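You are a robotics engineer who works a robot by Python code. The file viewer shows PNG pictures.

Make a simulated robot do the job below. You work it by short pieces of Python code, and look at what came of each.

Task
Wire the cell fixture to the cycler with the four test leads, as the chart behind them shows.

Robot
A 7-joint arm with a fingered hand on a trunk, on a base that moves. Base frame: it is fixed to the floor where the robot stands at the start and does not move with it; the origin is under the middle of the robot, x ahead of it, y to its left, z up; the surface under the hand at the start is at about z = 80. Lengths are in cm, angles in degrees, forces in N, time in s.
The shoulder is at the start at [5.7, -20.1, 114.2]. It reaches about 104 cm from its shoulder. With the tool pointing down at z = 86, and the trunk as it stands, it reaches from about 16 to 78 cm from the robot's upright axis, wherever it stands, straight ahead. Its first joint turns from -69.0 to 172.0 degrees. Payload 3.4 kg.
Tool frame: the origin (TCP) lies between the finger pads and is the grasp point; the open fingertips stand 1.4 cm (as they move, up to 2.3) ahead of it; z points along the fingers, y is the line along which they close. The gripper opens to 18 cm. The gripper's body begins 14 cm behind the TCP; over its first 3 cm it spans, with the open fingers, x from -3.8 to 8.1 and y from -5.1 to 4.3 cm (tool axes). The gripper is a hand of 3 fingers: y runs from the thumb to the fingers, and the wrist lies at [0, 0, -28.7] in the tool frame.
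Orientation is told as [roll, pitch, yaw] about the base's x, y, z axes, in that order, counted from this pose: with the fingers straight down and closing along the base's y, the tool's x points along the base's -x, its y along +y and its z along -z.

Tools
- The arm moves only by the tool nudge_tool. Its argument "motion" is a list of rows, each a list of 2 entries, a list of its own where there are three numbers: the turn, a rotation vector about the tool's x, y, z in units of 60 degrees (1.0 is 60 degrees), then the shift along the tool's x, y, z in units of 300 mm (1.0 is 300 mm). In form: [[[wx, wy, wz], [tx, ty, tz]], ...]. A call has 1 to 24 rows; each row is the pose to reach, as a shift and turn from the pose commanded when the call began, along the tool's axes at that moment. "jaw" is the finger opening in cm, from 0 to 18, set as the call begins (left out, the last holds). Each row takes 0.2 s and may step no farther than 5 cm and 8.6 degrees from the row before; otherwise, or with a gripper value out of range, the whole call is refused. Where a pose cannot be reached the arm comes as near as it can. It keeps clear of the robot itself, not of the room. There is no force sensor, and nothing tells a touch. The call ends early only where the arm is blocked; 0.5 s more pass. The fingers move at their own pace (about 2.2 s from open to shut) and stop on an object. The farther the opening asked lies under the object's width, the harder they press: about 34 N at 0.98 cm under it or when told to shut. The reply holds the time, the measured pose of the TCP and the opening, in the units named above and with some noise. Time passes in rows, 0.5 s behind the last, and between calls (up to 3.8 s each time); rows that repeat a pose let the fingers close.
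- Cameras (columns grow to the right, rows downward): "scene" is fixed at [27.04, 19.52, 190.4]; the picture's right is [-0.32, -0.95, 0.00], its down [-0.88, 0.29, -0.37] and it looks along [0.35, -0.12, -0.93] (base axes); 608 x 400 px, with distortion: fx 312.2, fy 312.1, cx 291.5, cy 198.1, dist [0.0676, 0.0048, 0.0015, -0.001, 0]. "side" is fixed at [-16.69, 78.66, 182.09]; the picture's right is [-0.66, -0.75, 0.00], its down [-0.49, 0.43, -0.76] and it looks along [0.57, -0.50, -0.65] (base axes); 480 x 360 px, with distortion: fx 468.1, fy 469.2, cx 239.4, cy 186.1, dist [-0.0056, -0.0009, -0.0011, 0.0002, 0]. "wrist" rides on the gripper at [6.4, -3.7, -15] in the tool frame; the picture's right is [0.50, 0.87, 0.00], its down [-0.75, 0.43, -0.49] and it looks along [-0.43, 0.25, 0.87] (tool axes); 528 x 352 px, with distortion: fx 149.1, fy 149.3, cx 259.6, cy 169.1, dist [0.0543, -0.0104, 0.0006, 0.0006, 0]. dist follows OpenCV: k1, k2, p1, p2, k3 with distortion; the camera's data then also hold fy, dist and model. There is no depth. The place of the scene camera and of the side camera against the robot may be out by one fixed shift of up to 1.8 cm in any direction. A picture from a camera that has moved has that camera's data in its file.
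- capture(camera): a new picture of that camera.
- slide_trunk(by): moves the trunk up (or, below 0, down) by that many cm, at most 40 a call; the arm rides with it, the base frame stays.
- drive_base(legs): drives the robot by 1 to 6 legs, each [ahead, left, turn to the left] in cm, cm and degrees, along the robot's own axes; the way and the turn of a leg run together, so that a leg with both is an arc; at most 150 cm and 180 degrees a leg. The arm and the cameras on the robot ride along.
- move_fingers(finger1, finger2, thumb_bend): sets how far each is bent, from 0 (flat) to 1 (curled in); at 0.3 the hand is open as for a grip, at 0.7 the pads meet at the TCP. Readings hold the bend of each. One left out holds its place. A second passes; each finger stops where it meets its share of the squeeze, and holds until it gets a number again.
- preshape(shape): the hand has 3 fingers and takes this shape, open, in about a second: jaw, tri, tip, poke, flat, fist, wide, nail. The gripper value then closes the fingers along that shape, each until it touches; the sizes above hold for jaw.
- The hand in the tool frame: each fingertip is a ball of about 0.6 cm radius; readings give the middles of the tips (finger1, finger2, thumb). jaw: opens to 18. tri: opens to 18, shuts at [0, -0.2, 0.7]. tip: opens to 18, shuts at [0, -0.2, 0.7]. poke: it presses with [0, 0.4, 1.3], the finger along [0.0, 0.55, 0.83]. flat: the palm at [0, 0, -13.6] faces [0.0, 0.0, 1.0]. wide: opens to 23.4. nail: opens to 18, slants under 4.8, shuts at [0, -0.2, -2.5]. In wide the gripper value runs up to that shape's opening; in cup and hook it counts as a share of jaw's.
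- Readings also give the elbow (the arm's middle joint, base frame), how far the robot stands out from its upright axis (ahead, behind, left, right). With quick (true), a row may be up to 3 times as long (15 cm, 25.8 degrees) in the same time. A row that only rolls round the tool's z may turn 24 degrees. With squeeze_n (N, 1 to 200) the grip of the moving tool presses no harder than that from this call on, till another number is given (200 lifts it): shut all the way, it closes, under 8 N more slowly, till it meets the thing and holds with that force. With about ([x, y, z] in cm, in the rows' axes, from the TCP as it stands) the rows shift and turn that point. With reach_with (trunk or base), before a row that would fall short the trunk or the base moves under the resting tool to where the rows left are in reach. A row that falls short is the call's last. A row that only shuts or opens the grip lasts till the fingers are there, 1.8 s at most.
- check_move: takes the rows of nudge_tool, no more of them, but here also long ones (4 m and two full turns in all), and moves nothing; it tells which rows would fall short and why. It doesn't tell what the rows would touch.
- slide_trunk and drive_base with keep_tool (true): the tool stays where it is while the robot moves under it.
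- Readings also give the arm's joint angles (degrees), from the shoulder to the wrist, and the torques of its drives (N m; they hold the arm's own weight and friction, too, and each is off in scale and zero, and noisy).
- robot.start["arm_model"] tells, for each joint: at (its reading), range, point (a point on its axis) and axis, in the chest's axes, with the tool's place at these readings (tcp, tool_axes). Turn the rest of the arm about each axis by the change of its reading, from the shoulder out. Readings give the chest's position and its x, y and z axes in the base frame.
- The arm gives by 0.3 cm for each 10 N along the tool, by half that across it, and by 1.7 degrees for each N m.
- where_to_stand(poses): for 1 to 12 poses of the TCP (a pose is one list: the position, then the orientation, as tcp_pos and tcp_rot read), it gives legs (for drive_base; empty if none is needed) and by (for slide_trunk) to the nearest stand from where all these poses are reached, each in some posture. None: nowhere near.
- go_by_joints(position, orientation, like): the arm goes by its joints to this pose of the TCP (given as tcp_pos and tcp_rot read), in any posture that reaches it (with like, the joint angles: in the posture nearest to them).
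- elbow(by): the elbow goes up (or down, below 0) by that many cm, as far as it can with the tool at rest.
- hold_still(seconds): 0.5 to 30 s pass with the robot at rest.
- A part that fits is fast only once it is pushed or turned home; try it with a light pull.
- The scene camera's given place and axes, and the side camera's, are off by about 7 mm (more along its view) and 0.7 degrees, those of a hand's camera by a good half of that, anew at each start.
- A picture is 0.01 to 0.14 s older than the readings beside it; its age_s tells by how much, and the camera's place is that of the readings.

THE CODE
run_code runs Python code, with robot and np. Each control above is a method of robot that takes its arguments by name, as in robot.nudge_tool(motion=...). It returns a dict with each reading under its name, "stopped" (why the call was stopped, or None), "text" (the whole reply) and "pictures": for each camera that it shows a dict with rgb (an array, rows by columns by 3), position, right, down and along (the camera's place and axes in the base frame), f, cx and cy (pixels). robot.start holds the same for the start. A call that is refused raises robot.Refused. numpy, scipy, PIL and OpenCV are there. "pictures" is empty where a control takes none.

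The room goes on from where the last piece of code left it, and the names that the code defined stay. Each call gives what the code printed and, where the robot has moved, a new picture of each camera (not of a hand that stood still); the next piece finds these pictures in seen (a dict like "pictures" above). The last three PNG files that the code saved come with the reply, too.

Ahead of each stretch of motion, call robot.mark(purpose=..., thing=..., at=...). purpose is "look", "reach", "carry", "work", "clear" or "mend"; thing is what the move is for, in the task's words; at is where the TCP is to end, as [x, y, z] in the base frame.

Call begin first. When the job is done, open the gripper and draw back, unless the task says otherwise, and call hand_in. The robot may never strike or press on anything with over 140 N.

Request:
begin()

```text
The code runs in /workdir/runs/start0.
time_s: 0.0
tcp_pos: [41.42, -16.03, 118.54]
tcp_rot: [0.0, 0.1, 0.0]
grip_width: 17.98
shape: jaw
bend: [0.3, 0.3, 0.3]
fingertips: [[8.33, 4.73, 0.69], [-8.37, 4.78, 0.68], [-0.03, -9.61, 0.76]]
joint angles: [-3.3, 147.1, 32.8, 102.6, -33.4, 87.3, 124.3]
joint torques: [10.98, 5.68, 4.51, -6.77, 0.69, 0.09, -0.05]
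elbow: [14.55, -39.77, 146.47]
trunk travel left (down, up): [-25.0, 29.2]
robot x, y, heading: [0.3, -0.41, -0.0]
stands out: [50.7, 25.5, 23.6, 48.6]
chest position: [3.99, -0.36, 114.38]
chest axes: [[0.992, 0.0005, -0.1261], [0.0, 1.0, 0.0039], [0.1261, -0.0039, 0.992]]
at 0 s; pictures: scene, wrist, side
```

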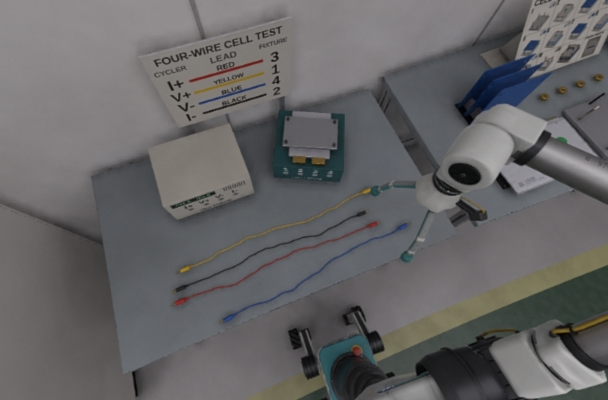

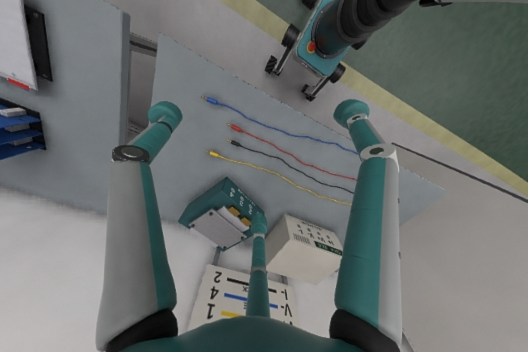

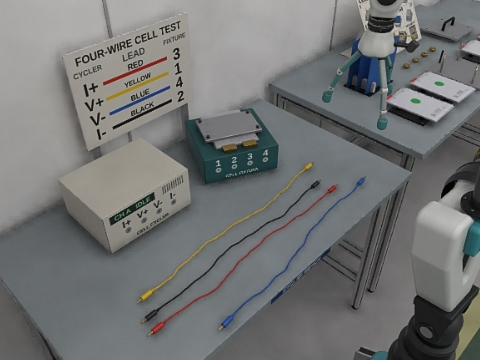

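```python
import cv2, numpy as np, json
from PIL import Image
s=robot.start
print(s.keys())
print(s['arm_model'])
for k,p in s['pictures'].items():
    print(k,{a:b for a,b in p.items() if a!='rgb'})
def save(img,name,box=None,sc=3):
    if box: img=img[box[1]:box[3],box[0]:box[2]]
    Image.fromarray(cv2.resize(img,None,fx=sc,fy=sc,interpolation=cv2.INTER_CUBIC)).save(name)
P0=s['pictures']
save(P0['scene']['rgb'],'a.png',(120,0,440,340),4)
save(P0['side']['rgb'],'b.png',(40,0,400,360),4)
save(P0['wrist']['rgb'],'c.png',(150,60,400,330),4)
```

```text
dict_keys(['stopped', 'text', 'time_s', 'tcp_pos', 'tcp_rot', 'grip_width', 'shape', 'bend', 'fingertips', 'joint angles', 'joint torques', 'elbow', 'trunk travel left (down, up)', 'robot x, y, heading', 'stands out', 'chest position', 'chest axes', 'pictures', 'arm_model'])
{'at': [-3.33, 147.07, 32.78, 102.58, -33.38, 87.34, 124.25], 'range': [[-66.0, 170.0], [-23.0, 147.0], [-147.0, 147.0], [2.0, 144.0], [-164.0, 164.0], [-115.0, 115.0], [-172.0, 172.0]], 'point': [[1.69, -12.16, 0.08], [1.69, -19.65, 0.11], [2.22, -25.89, 9.81], [6.22, -38.98, 33.22], [16.34, -33.97, 36.67], [32.58, -14.92, 37.53], [33.28, -14.95, 32.07]], 'axis': [[-0.0005, -1.0, 0.0039], [-0.9985, 0.0007, 0.0554], [0.0463, -0.5404, 0.8401], [-0.5149, 0.7078, 0.4837], [0.8254, 0.5617, 0.0566], [-0.5574, 0.8267, -0.0767], [0.128, -0.0057, -0.9918]], 'slides': [False, False, False, False, False, False, False], 'tcp': [36.26, -15.09, 9.04], 'tool_axes': [[-0.9918, 0.0003, -0.128], [0.001, 1.0, -0.0057], [0.128, -0.0057, -0.9918]]}
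scene {'position': array([ 27.04,  19.52, 190.4 ]), 'right': array([-0.3167, -0.9485,  0.    ]), 'down': array([-0.8815,  0.2943, -0.3691]), 'along': array([ 0.3501, -0.1169, -0.9294]), 'f': 312.2, 'cx': 291.5, 'cy': 198.1, 'fy': 312.1, 'dist': array([ 0.0676,  0.0048,  0.0015, -0.001 ,  0.    ]), 'model': 'radial', 'age_s': 0.033}
wrist {'position': array([ 35.03, -19.68, 133.37]), 'right': array([-0.5006,  0.8657,  0.002 ]), 'down': array([0.7549, 0.4353, 0.4906]), 'along': array([ 0.4239,  0.2471, -0.8713]), 'f': 149.1, 'cx': 259.6, 'cy': 169.1, 'fy': 149.3, 'dist': array([ 0.0543, -0.0104,  0.0006,  0.0006,  0.    ]), 'model': 'radial', 'age_s': 0.035}
side {'position': array([-16.69,  78.66, 182.09]), 'right': array([-0.6647, -0.7471,  0.    ]), 'down': array([-0.4875,  0.4337, -0.7578]), 'along': array([ 0.5661, -0.5037, -0.6525]), 'f': 468.1, 'cx': 239.4, 'cy': 186.1, 'fy': 469.2, 'dist': array([-0.0056, -0.0009, -0.0011,  0.0002,  0.    ]), 'model': 'radial', 'age_s': 0.034}
at 0 s; pictures: a.png, b.png, c.png
```

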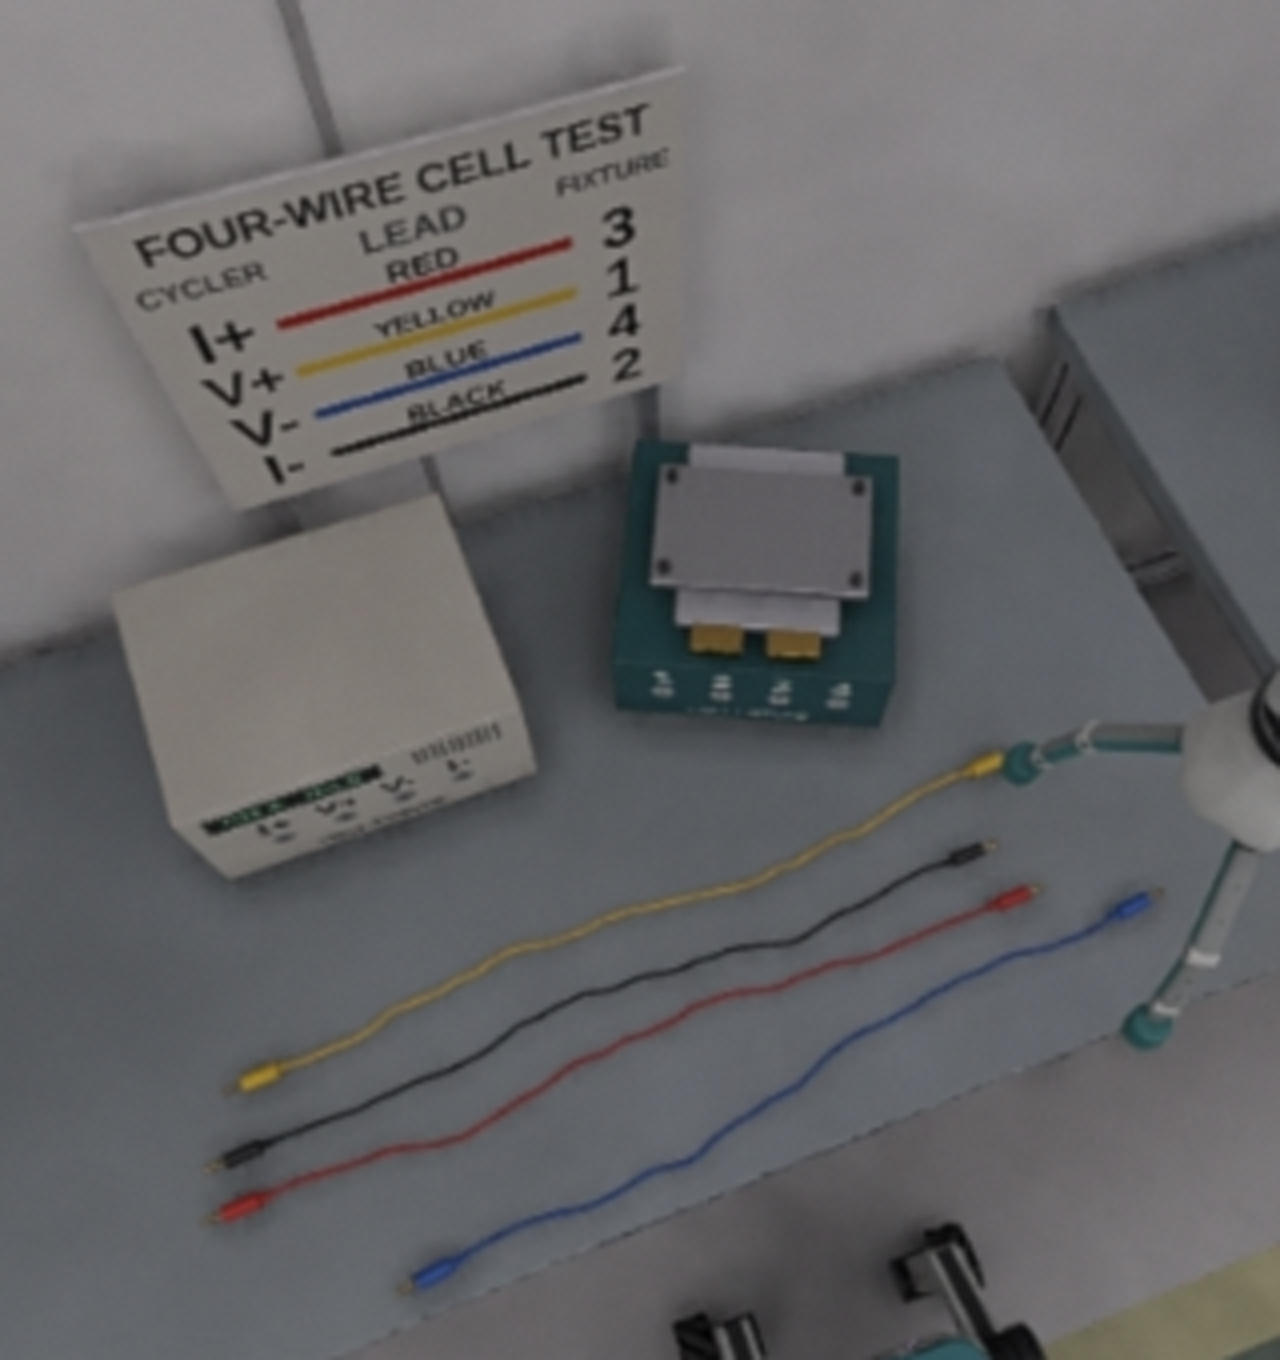

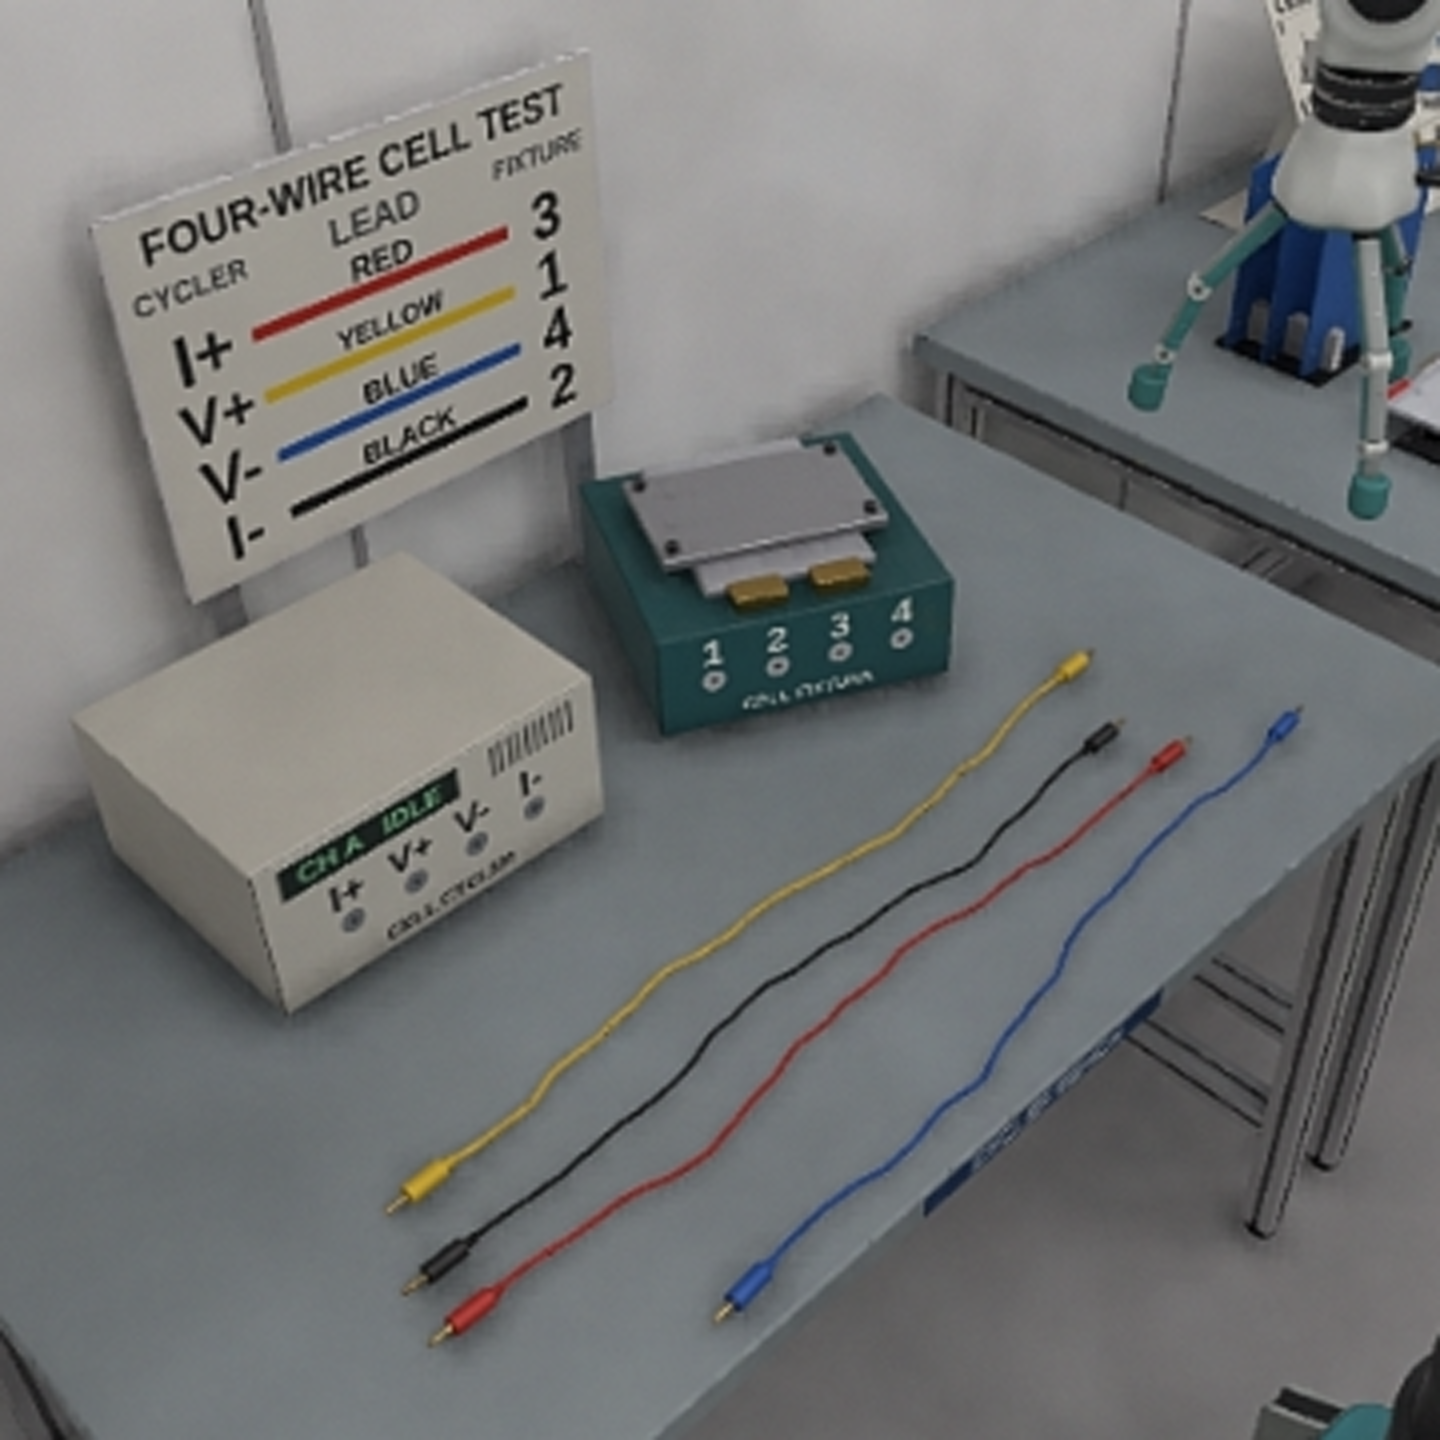

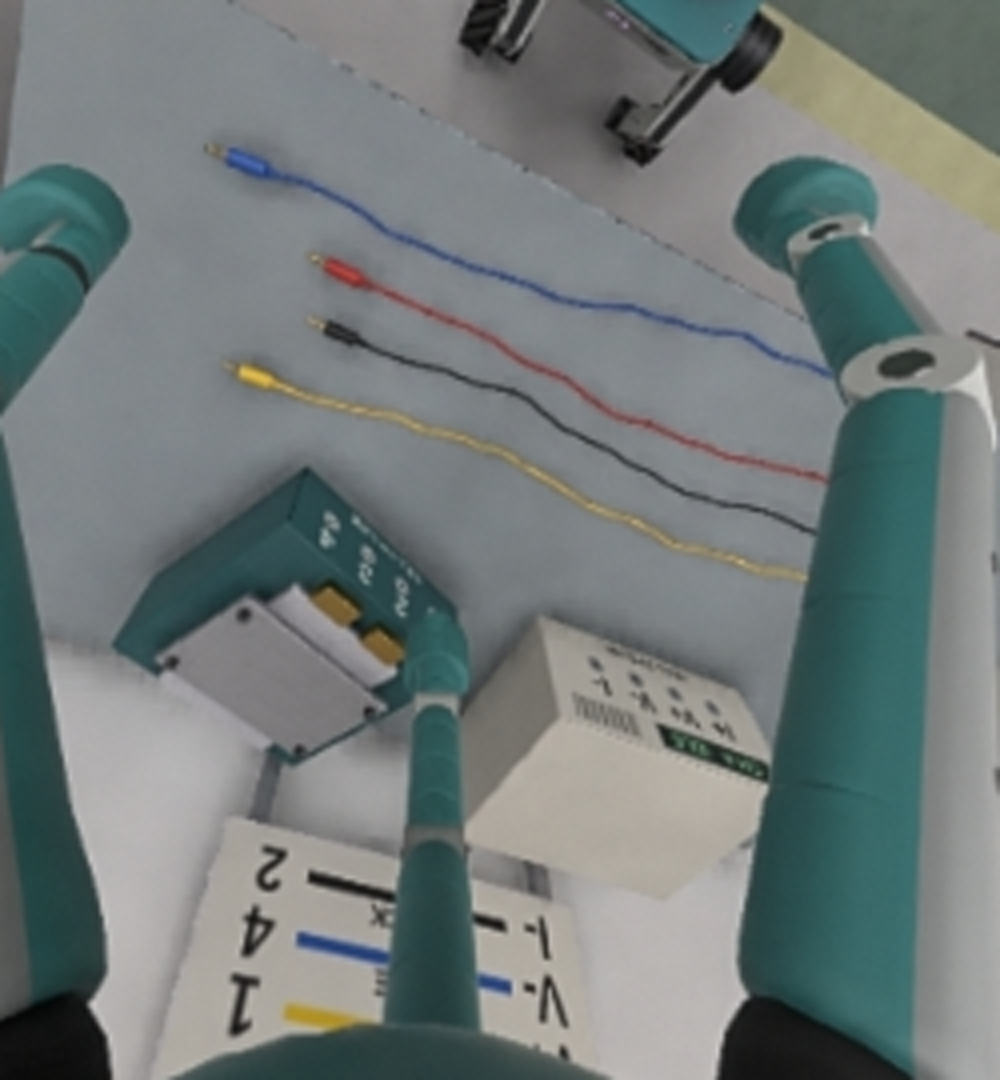

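```python
from scipy.spatial.transform import Rotation as Rot
from scipy.optimize import least_squares
np.set_printoptions(precision=3,suppress=True,linewidth=160)
def cap(cam,n=1):
    ims=[]
    for i in range(n):
        r=robot.capture(camera=cam); p=r['pictures'][cam]; ims.append(p['rgb'].astype(np.float32))
    p=dict(p); p['rgb']=np.clip(np.mean(ims,0)+.5,0,255).astype(np.uint8); p['fl']=np.mean(ims,0); p['r']={k:v for k,v in r.items() if k not in('pictures',)}
    return p
A0={c:cap(c,6) for c in ['scene','side','wrist']}
print(A0['wrist']['r']['text'])
def zoom(p,name,box,sc=8,pts=None,grid=10,gain=1.0):
    img=p['rgb'] if isinstance(p,dict) else p
    x0,y0,x1,y1=[int(v) for v in box]
    x0=max(x0,0);y0=max(y0,0);x1=min(x1,img.shape[1]);y1=min(y1,img.shape[0])
    im=cv2.resize(img[y0:y1,x0:x1],None,fx=sc,fy=sc,interpolation=cv2.INTER_CUBIC)
    im=np.clip(im.astype(np.float32)*gain,0,255).astype(np.uint8).copy()
    if grid:
        for x in range((x0//grid+1)*grid,x1,grid):
            X=int((x-x0+.5)*sc); cv2.line(im,(X,0),(X,8),(255,255,0),1); cv2.putText(im,str(x),(X-12,20),0,0.38,(255,255,0),1)
        for y in range((y0//grid+1)*grid,y1,grid):
            Y=int((y-y0+.5)*sc); cv2.line(im,(0,Y),(8,Y),(255,255,0),1); cv2.putText(im,str(y),(10,Y+4),0,0.38,(255,255,0),1)
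    if pts is not None:
        for q in pts:
            c=(int(round((q[0]-x0+.5)*sc)),int(round((q[1]-y0+.5)*sc)))
            cv2.drawMarker(im,c,(255,0,255),cv2.MARKER_CROSS,9,1)
    if name: Image.fromarray(im).save(name)
    return im
zoom(A0['side'],'a.png',(90,130,290,260),7)
zoom(A0['scene'],'b.png',(150,140,360,230),7)
zoom(A0['wrist'],'c.png',(200,170,350,270),9)
```

```text
taken
at 0 s; pictures: a.png, b.png, c.png
```

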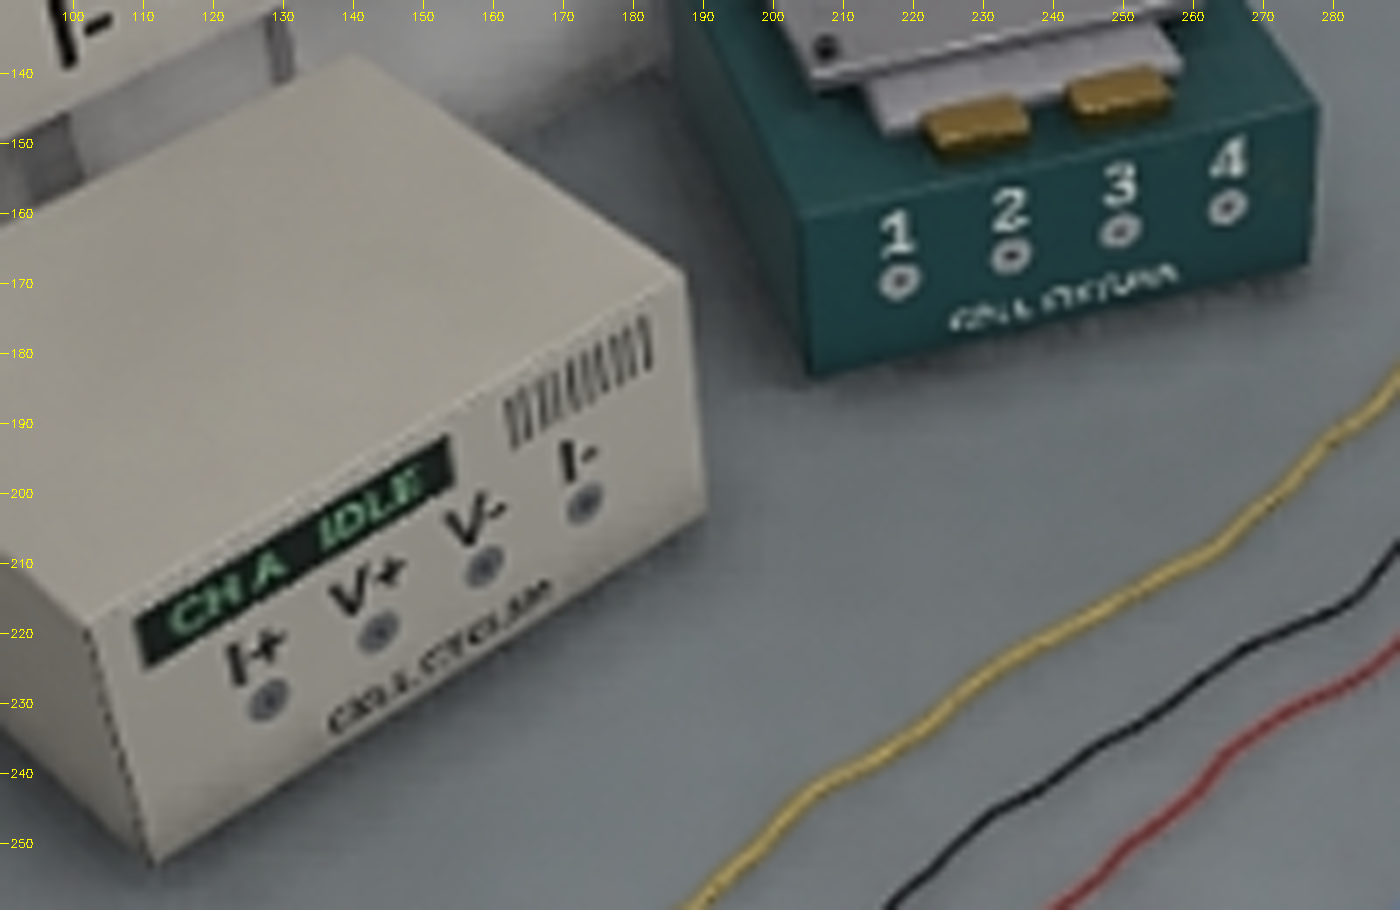

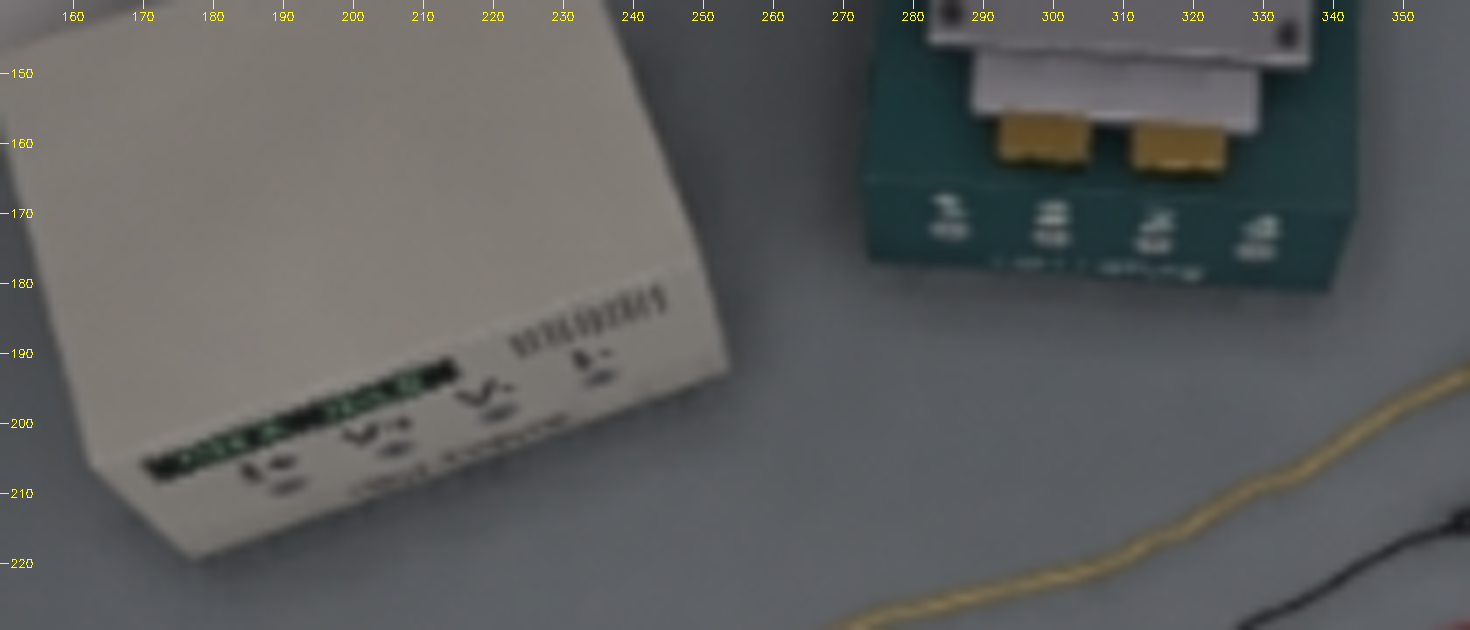

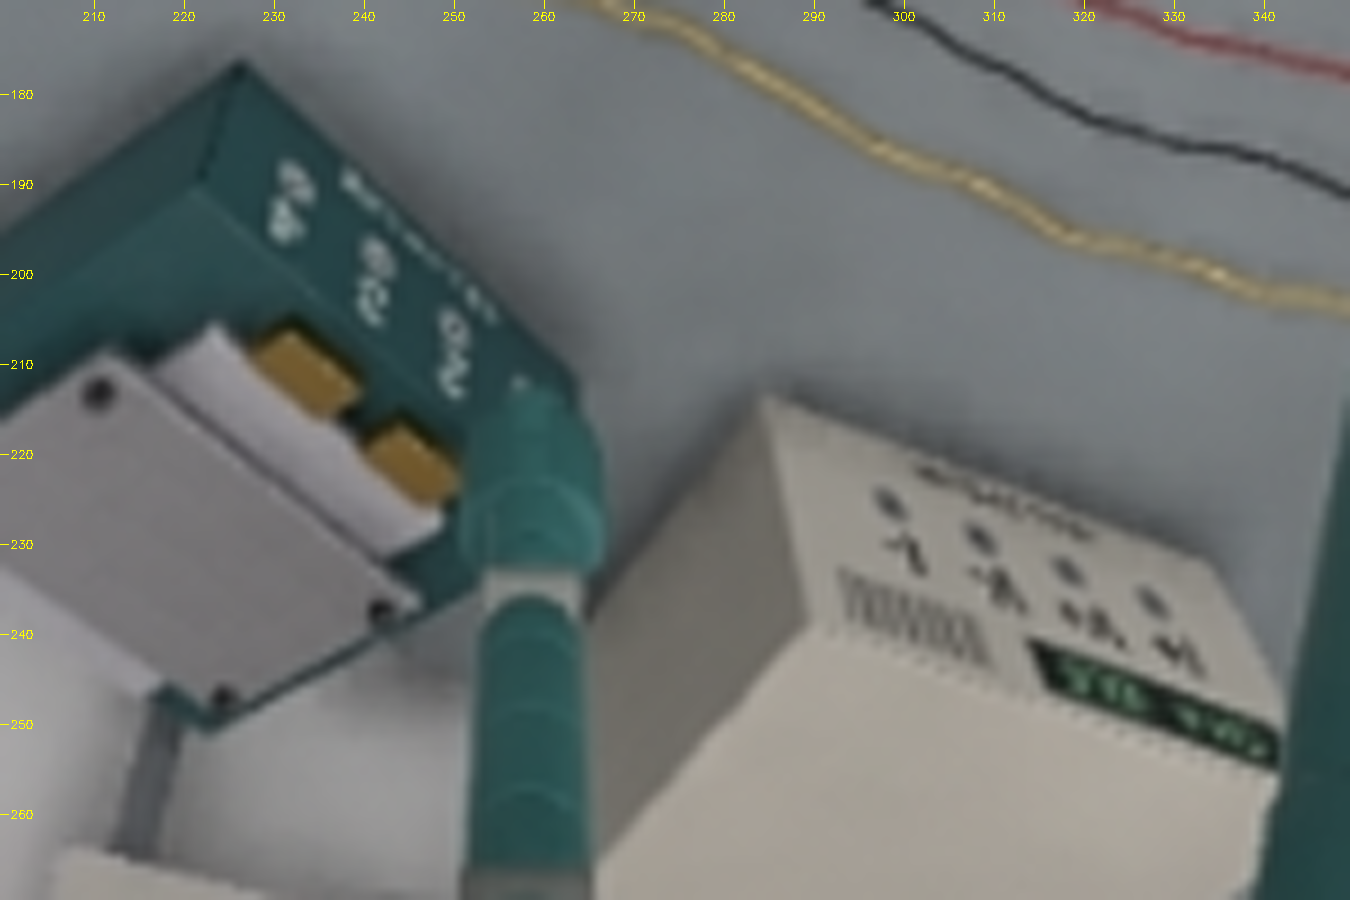

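```python
def camR(p): return np.array([p['right'],p['down'],p['along']],float)
def Kof(p): return np.array([[p['f'],0,p['cx']],[0,p['fy'],p['cy']],[0,0,1.]])
def proj(p,X):
    X=np.atleast_2d(np.array(X,float)); c=(X-p['position'])@camR(p).T
    x=c[:,0]/c[:,2];y=c[:,1]/c[:,2];k1,k2,p1,p2,k3=p['dist'];r2=x*x+y*y;g=1+k1*r2+k2*r2*r2+k3*r2**3
    xd=x*g+2*p1*x*y+p2*(r2+2*x*x);yd=y*g+p1*(r2+2*y*y)+2*p2*x*y
    return np.stack([p['f']*xd+p['cx'],p['fy']*yd+p['cy']],1)
def ray(p,uv):
    n=cv2.undistortPointsIter(np.array([[uv]],float),Kof(p),np.array(p['dist'],float),None,None,(3,50,1e-9))[0,0]
    d=np.array([n[0],n[1],1.])@camR(p); return d/np.linalg.norm(d)
def onz(p,uv,z):
    d=ray(p,uv); return p['position']+d*(z-p['position'][2])/d[2]
def tri(obs):
    A=np.zeros((3,3));b=np.zeros(3)
    for p,uv in obs:
        d=ray(p,uv);M=np.eye(3)-np.outer(d,d);A+=M;b+=M@p['position']
    X=np.linalg.solve(A,b)
    return X,[ (proj(p,X)[0]-uv).round(1) for p,uv in obs]
def zp(X,Y,x0,y0,sc): return (x0+(X+.5)/sc-.5,y0+(Y+.5)/sc-.5)
S,C,W=A0['side'],A0['scene'],A0['wrist']
ss=lambda X,Y:zp(X,Y,90,130,7); cc=lambda X,Y:zp(X,Y,150,140,7); ww=lambda X,Y:zp(X,Y,200,170,9)
F={'I+':dict(side=ss(268,700),scene=cc(287,486),wrist=ww(1152,603)),
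'V+':dict(side=ss(378,632),scene=cc(394,448),wrist=ww(1069,571)),
'V-':dict(side=ss(484,567),scene=cc(499,411),wrist=ww(981,539)),
'I-':dict(side=ss(584,504),scene=cc(601,375),wrist=ww(890,503)),
'1':dict(side=ss(899,281),scene=cc(950,230)),
'2':dict(side=ss(1011,256),scene=cc(1052,237),wrist=ww(452,327)),
'3':dict(side=ss(1120,231),scene=cc(1154,244),wrist=ww(376,255)),
'4':dict(side=ss(1227,207),scene=cc(1256,250),wrist=ww(295,179)),
'cyBL':dict(side=ss(157,866),scene=cc(194,559),wrist=ww(1208,563)),
'cyBR':dict(side=ss(708,513),scene=cc(731,369),wrist=ww(760,394)),
'cyTL':dict(side=ss(86,620),scene=cc(90,463)),
'cyTR':dict(side=ss(684,272),scene=cc(699,258),wrist=ww(810,625)),
'fxBL':dict(side=ss(808,380),scene=cc(868,261)),
'fxBR':dict(side=ss(1309,262),scene=cc(1329,292),wrist=ww(241,60)),
'fxTL':dict(side=ss(802,213),scene=cc(864,180)),
'fxTR':dict(side=ss(1321,102),scene=cc(1357,212),wrist=ww(198,188)),
}
for k,v in F.items():
    X,e=tri([(A0[c],uv) for c,uv in v.items()]); X2,e2=tri([(A0[c],uv) for c,uv in v.items() if c!='wrist'])
    print(k,X,e,X2,e2)
def row(ims): 
    h=max(i.shape[0] for i in ims); return np.hstack([np.pad(i,((0,h-i.shape[0]),(0,4),(0,0))) for i in ims])
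def col(ims):
    w=max(i.shape[1] for i in ims); return np.vstack([np.pad(i,((0,4),(0,w-i.shape[1]),(0,0))) for i in ims])
def sv(im,n): Image.fromarray(im).save(n)
sv(col([zoom(S,None,(125,280,245,345),10),zoom(S,None,(290,155,380,205),10)]),'a.png')
sv(col([zoom(C,None,(165,258,245,330),10),zoom(C,None,(345,180,420,240),10)]),'b.png')
zoom(W,'c.png',(195,88,260,165),12)
```

```text
I+ [73.94  40.936 85.69 ] [array([-1. ,  0.5]), array([ 1.4, -0.6]), array([0.7, 0.2])] [73.204 41.1   86.708] [array([-0.7, -0.3]), array([0.5, 0.4])]
V+ [74.201 35.456 85.767] [array([-0.9,  0.5]), array([ 1.3, -0.6]), array([0.6, 0.2])] [73.52  35.657 86.719] [array([-0.7, -0.3]), array([0.5, 0.4])]
V- [74.523 29.95  85.792] [array([-0.9,  0.4]), array([ 1.3, -0.7]), array([0.7, 0. ])] [73.806 30.21  86.743] [array([-0.6, -0.2]), array([0.5, 0.3])]
I- [74.89  24.47  85.711] [array([-0.8,  0.7]), array([ 1.3, -0.8]), array([0.7, 0.2])] [74.07  24.833 86.851] [array([-0.5, -0.2]), array([0.4, 0.3])]
1 [76.038  5.493 87.548] [array([-0.2, -0.1]), array([0.2, 0.1])] [76.038  5.493 87.548] [array([-0.2, -0.1]), array([0.2, 0.1])]
2 [75.184 -0.47  85.995] [array([-0.5,  0.9]), array([ 1.6, -1.6]), array([ 1.4, -0.1])] [73.856  0.58  87.729] [array([-0.3, -0.1]), array([0.2, 0.2])]
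3 [73.03  -5.488 86.107] [array([-0.5,  0.9]), array([ 1.7, -1.6]), array([ 1.5, -0. ])] [71.691 -4.285 87.937] [array([-0.3, -0.1]), array([0.3, 0.2])]
4 [ 70.892 -10.47   86.24 ] [array([-0.5,  0.9]), array([ 1.8, -1.6]), array([1.6, 0. ])] [69.609 -9.172 88.054] [array([-0.4, -0.1]), array([0.3, 0.2])]
cyBL [73.58  47.303 80.837] [array([-1.2,  0.2]), array([ 1.4, -0.4]), array([0.6, 0. ])] [72.966 47.391 81.672] [array([-0.9, -0.4]), array([0.7, 0.5])]
cyBR [75.369 17.868 80.905] [array([-0.9,  0.4]), array([ 1.4, -1.2]), array([ 1. , -0.3])] [74.316 18.401 82.203] [array([-0.6, -0.2]), array([0.4, 0.3])]
cyTL [73.248 47.441 95.37 ] [array([-0.8, -0.4]), array([0.7, 0.5])] [73.248 47.441 95.37 ] [array([-0.8, -0.4]), array([0.7, 0.5])]
cyTR [75.338 17.895 94.695] [array([-0.7,  0.9]), array([ 1.5, -1.1]), array([1. , 0.2])] [74.324 18.425 95.988] [array([-0.4, -0.2]), array([0.3, 0.3])]
fxBL [77.957  9.641 82.704] [array([-0.3, -0.1]), array([0.2, 0.2])] [77.957  9.641 82.704] [array([-0.3, -0.1]), array([0.2, 0.2])]
fxBR [ 69.16  -14.57   81.888] [array([-0.6,  0.6]), array([ 1.7, -1.8]), array([ 1.8, -0.4])] [ 67.874 -13.217  83.648] [array([-0.4, -0.1]), array([0.3, 0.2])]
fxTL [77.766  9.434 92.481] [array([-0.,  0.]), array([0., 0.])] [77.766  9.434 92.481] [array([-0.,  0.]), array([0., 0.])]
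fxTR [ 69.01  -14.533  91.545] [array([-0.5,  0.7]), array([ 1.8, -1.5]), array([ 1.7, -0.1])] [ 67.854 -13.264  93.095] [array([-0.5, -0.1]), array([0.4, 0.3])]
at 0 s; pictures: a.png, b.png, c.png
```

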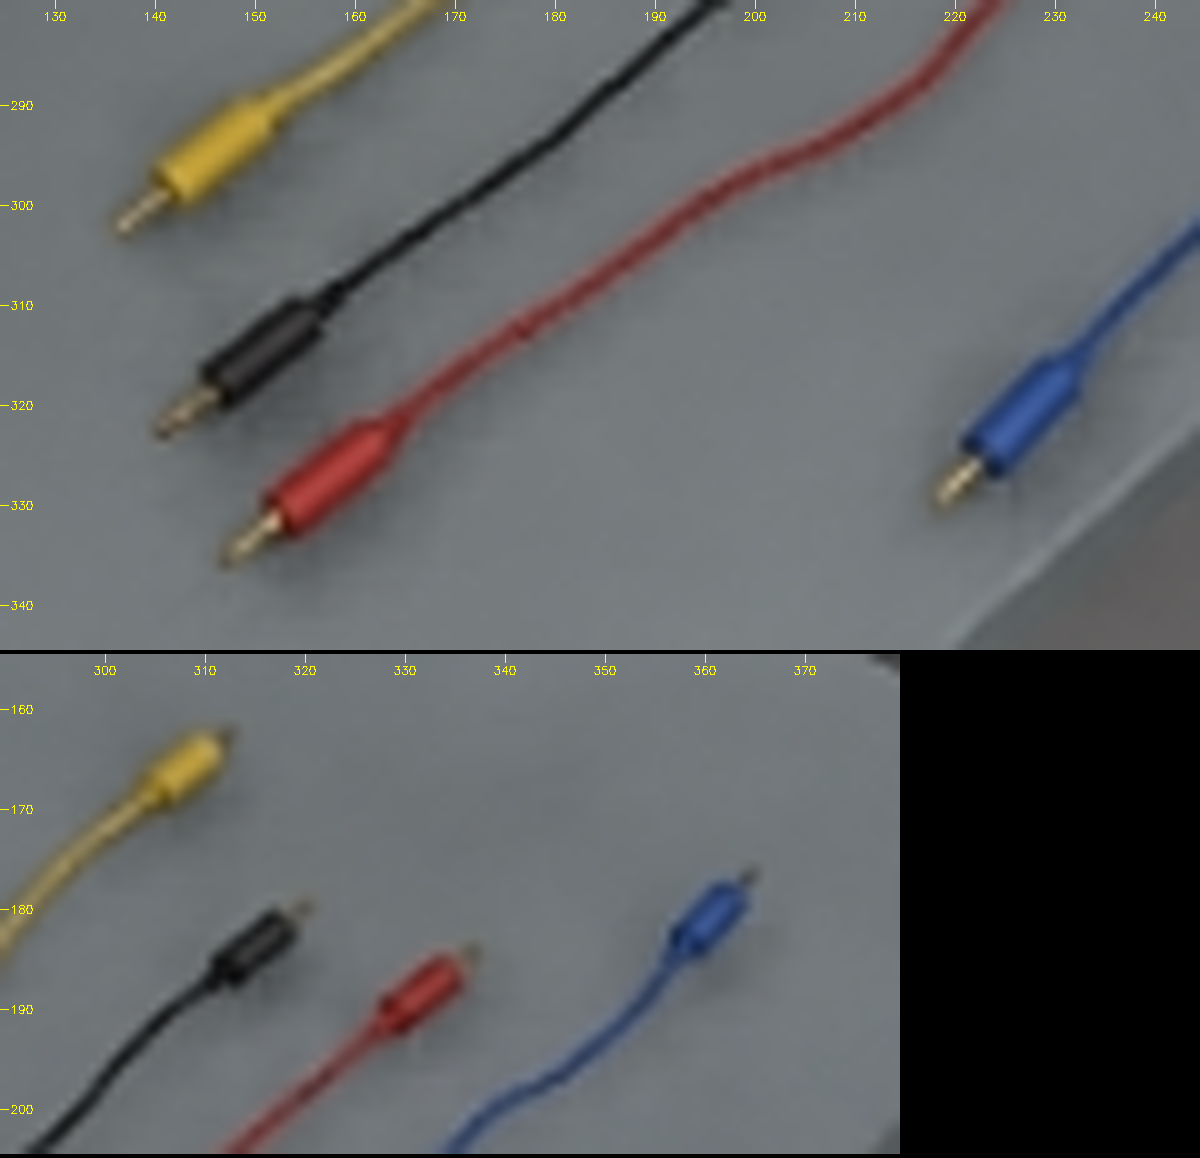

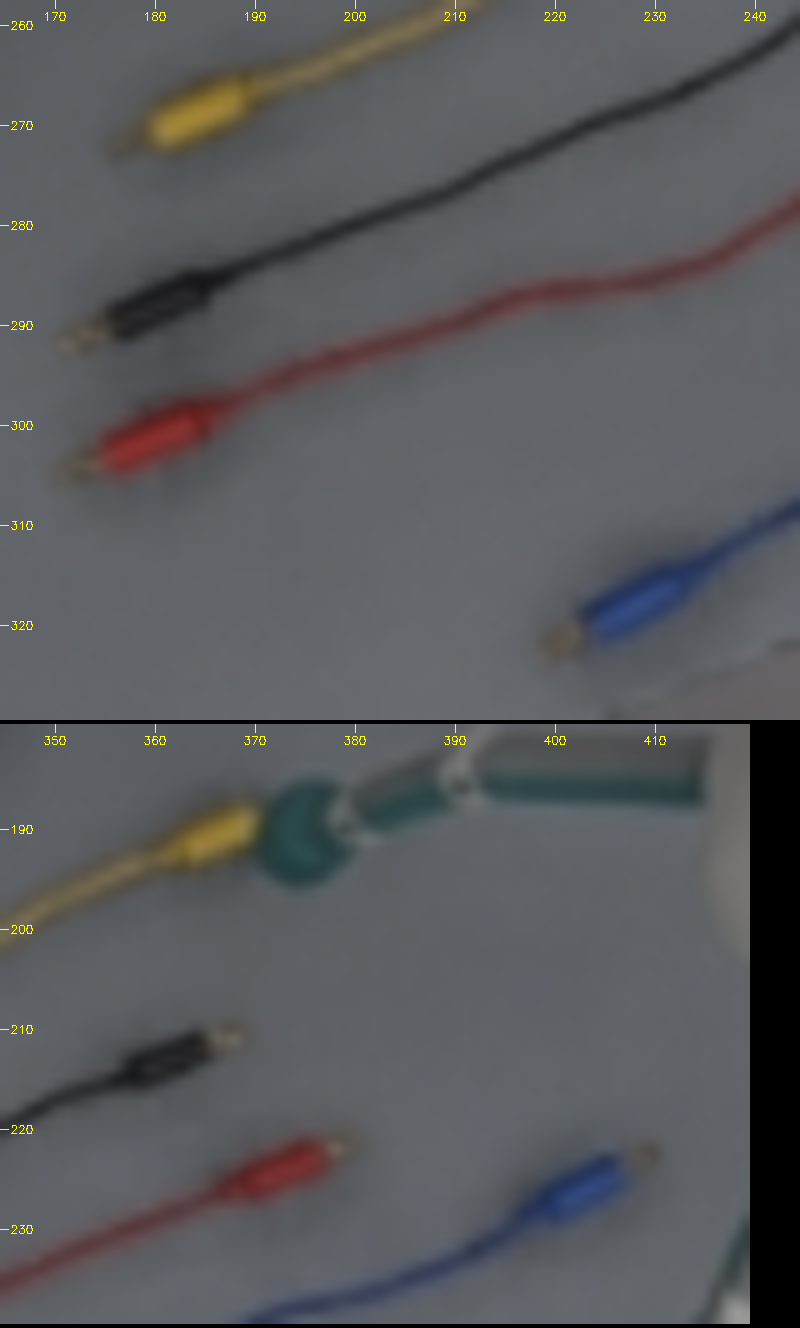

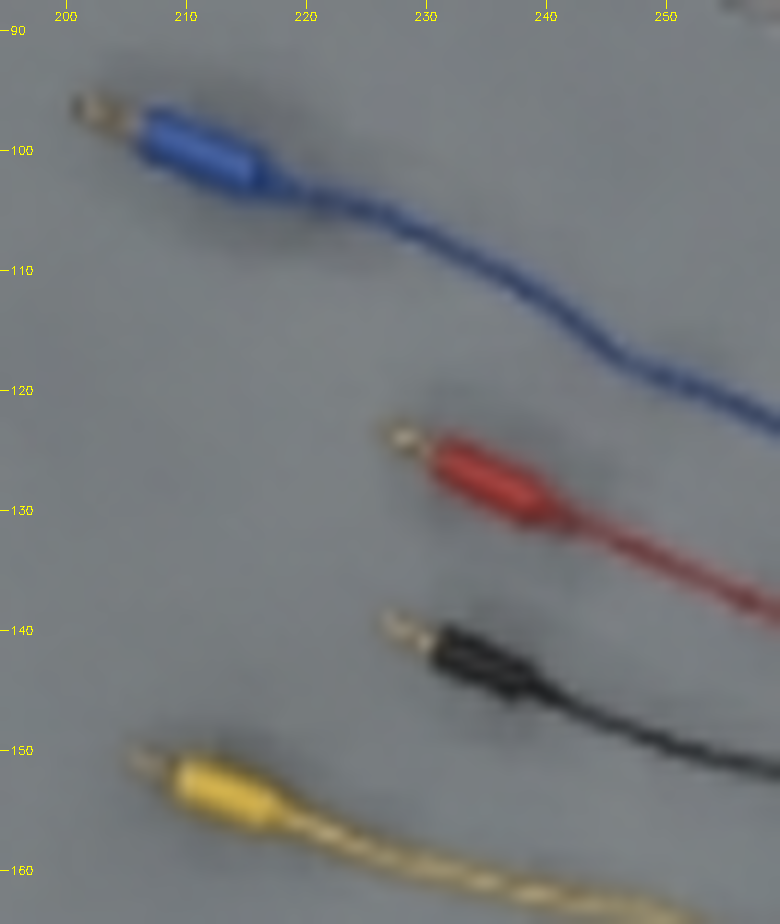

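```python
s1=lambda X,Y:zp(X,Y,125,280,10); s2=lambda X,Y:zp(X,Y-654,290,155,10)
c1=lambda X,Y:zp(X,Y,165,258,10); c2=lambda X,Y:zp(X,Y-724,345,180,10); w1=lambda X,Y:zp(X,Y,195,88,12)
G={'yL':dict(side=s1(214,150),scene=c1(200,116)),
'yLt':dict(side=s1(116,236),scene=c1(108,152)),
'kL':dict(side=s1(262,352),scene=c1(160,305)),
'kLt':dict(side=s1(156,437),scene=c1(60,347)),
'rL':dict(side=s1(330,477),scene=c1(155,440)),
'rLt':dict(side=s1(222,567),scene=c1(58,475)),
'bL':dict(side=s1(1021,416),scene=c1(635,604)),
'bLt':dict(side=s1(937,507),scene=c1(543,650)),
'yR':dict(side=s2(184,770),scene=c2(216,834),wrist=w1(228,795)),
'kR':dict(side=s2(256,947),scene=c2(168,1061),wrist=w1(482,663)),
'kRt':dict(side=s2(309,905),scene=c2(246,1033),wrist=w1(380,620)),
'rR':dict(side=s2(424,993),scene=c2(284,1170),wrist=w1(492,483)),
'rRt':dict(side=s2(478,948),scene=c2(358,1141),wrist=w1(382,431)),
'bR':dict(side=s2(709,920),scene=c2(584,1187),wrist=w1(202,153)),
'bRt':dict(side=s2(757,870),scene=c2(660,1150),wrist=w1(74,104)),
'yRt':dict(side=s2(235,728),wrist=w1(128,757)),
}
FG={**F,**G}
def adj(p,d):
    q=dict(p); R=Rot.from_rotvec(np.radians(d[3:6])).as_matrix()
    q['position']=p['position']+d[:3]
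    for k in('right','down','along'): q[k]=R@p[k]
    return q
names=list(FG)
X0=np.array([tri([(A0[c],uv) for c,uv in FG[k].items()])[0] for k in names])
def res(v):
    sh=v[:3];cams={'scene':adj(C,v[3:9]+np.r_[sh,0,0,0]),'side':adj(S,v[9:15]+np.r_[sh,0,0,0]),'wrist':adj(W,v[15:21])}
    zt=v[21];X=v[22:].reshape(-1,3);r=[sh/1.0,v[3:6]/.5,v[6:9]/.45,v[9:12]/.5,v[12:15]/.45,v[15:18]/.25,v[18:21]/.3,[(zt-80)/.7]]
    D=dict(zip(names,X))
    for k in names:
        for c,uv in FG[k].items(): r.append((proj(cams[c],D[k])[0]-uv)/.3)
        if k[0] in 'ykrb': r.append([(D[k][2]-zt-.7)/.1])
        if k[2:3]=='B': r.append([(D[k][2]-zt)/.3])
    for grp in (['I+','V+','V-','I-'],list('1234')):
        for a in grp[1:]: r.append([(D[a][2]-D[grp[0]][2])/.02])
        r.append((D[grp[0]]-2*D[grp[1]]+D[grp[2]])/.02);r.append((D[grp[1]]-2*D[grp[2]]+D[grp[3]])/.02)
    for a,b in(('cyBL','cyTL'),('cyBR','cyTR'),('fxBL','fxTL'),('fxBR','fxTR')): r.append((D[a]-D[b])[:2]/.1)
    return np.concatenate([np.ravel(x) for x in r])
o=least_squares(res,np.r_[np.zeros(21),80,X0.ravel()])
v=o.x;print(v[:22],o.cost)
D=dict(zip(names,v[22:].reshape(-1,3)))
for k in names: print(k,D[k])
dC=v[3:9]+np.r_[v[:3],0,0,0];dS=v[9:15]+np.r_[v[:3],0,0,0]
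for k in 'ykrb':
    for e in 'LR':
        d=D[k+e+'t']-D[k+e];print(k+e,np.linalg.norm(d[:2]),np.degrees(np.arctan2(d[1],d[0])))
for a,b in(('I+','I-'),('1','4'),('cyBL','cyBR'),('fxBL','fxBR')):
    d=D[a]-D[b];print(a,b,np.linalg.norm(d),np.degrees(np.arctan2(d[1],d[0]))-90)
```

```text
[ 0.603 -0.347  0.485 -0.275 -0.164  0.327 -0.383  0.052  0.778  0.426  0.078 -0.206  0.334  0.425  0.149 -0.038  0.022  0.014 -0.094  0.216 -0.2   79.655] 25.266541555006775
I+ [74.439 41.119 84.919]
V+ [74.801 35.597 84.92 ]
V- [75.163 30.075 84.919]
I- [75.526 24.553 84.918]
1 [78.329  4.489 84.753]
2 [76.266 -0.652 84.752]
3 [74.204 -5.791 84.752]
4 [ 72.142 -10.93   84.753]
cyBL [74.063 47.534 79.96 ]
cyBR [76.131 17.903 79.812]
cyTL [74.098 47.583 94.196]
cyTR [76.127 17.933 93.866]
fxBL [80.121  8.767 79.884]
fxBR [ 70.471 -15.166  80.114]
fxTL [80.047  8.677 89.924]
fxTR [ 70.429 -15.134  89.953]
yL [55.278 48.129 80.404]
yLt [54.921 51.385 80.287]
kL [49.421 50.524 80.34 ]
kLt [49.115 53.858 80.341]
rL [45.237 51.307 80.405]
rLt [45.075 54.571 80.29 ]
bL [35.314 37.443 80.391]
bLt [34.831 40.586 80.334]
yR [ 63.511 -23.502  80.344]
kR [ 55.532 -18.295  80.339]
kRt [ 55.818 -21.481  80.279]
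rR [ 50.314 -20.543  80.42 ]
rRt [ 50.594 -23.751  80.356]
bR [ 46.435 -30.774  80.334]
bRt [ 46.969 -34.046  80.344]
yRt [ 63.864 -26.636  80.332]
yL 3.274951661120937 96.26071714141911
yR 3.1543401078348157 -83.57288115624152
kL 3.3473382180176245 95.246663470158
kR 3.1979197554429835 -84.87796324551844
rL 3.2683304282129084 92.84084054480834
rR 3.2200077675188603 -85.01522445633846
bL 3.1804315821456512 98.73364604331674
bR 3.3154619628375803 -80.73093439699217
I+ I- 16.60145664344718 3.7536177261669934
1 4 16.61384790946387 -21.863054215347745
cyBL cyBR 29.702808420017767 3.993663860182565
fxBL fxBR 25.80655596095159 -21.95891579493771
at 0 s; pictures: none, as the robot has not moved
```

```python
R0=np.diag([-1.,1,-1])
def Rtool(rpy): return Rot.from_euler('xyz',rpy,degrees=True).as_matrix()@R0
def rpy_of(R): return Rot.from_matrix(R@R0.T).as_euler('xyz',degrees=True)
p0=np.array(s['tcp_pos']);Rt=Rtool(s['tcp_rot'])
tips=np.array(s['fingertips'])@Rt.T+p0
S_=adj(S,dS);C_=adj(C,dC)
zoom(S,'a.png',(310,0,430,140),8,pts=proj(S_,tips))
zoom(C,'b.png',(360,140,500,275),8,pts=proj(C_,tips))
zoom(W,'c.png',(90,80,420,352),4,pts=proj(W,tips),grid=20)
print((W['position']-p0)@Rt, camR(W)@Rt)
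print(A0['wrist']['r'])
```

```text
[  6.416  -3.65  -14.819] [[ 0.501  0.866 -0.001]
 [-0.754  0.435 -0.492]
 [-0.425  0.247  0.871]]
{'stopped': None, 'text': 'taken', 'taken': ''}
at 0 s; pictures: a.png, b.png, c.png
```

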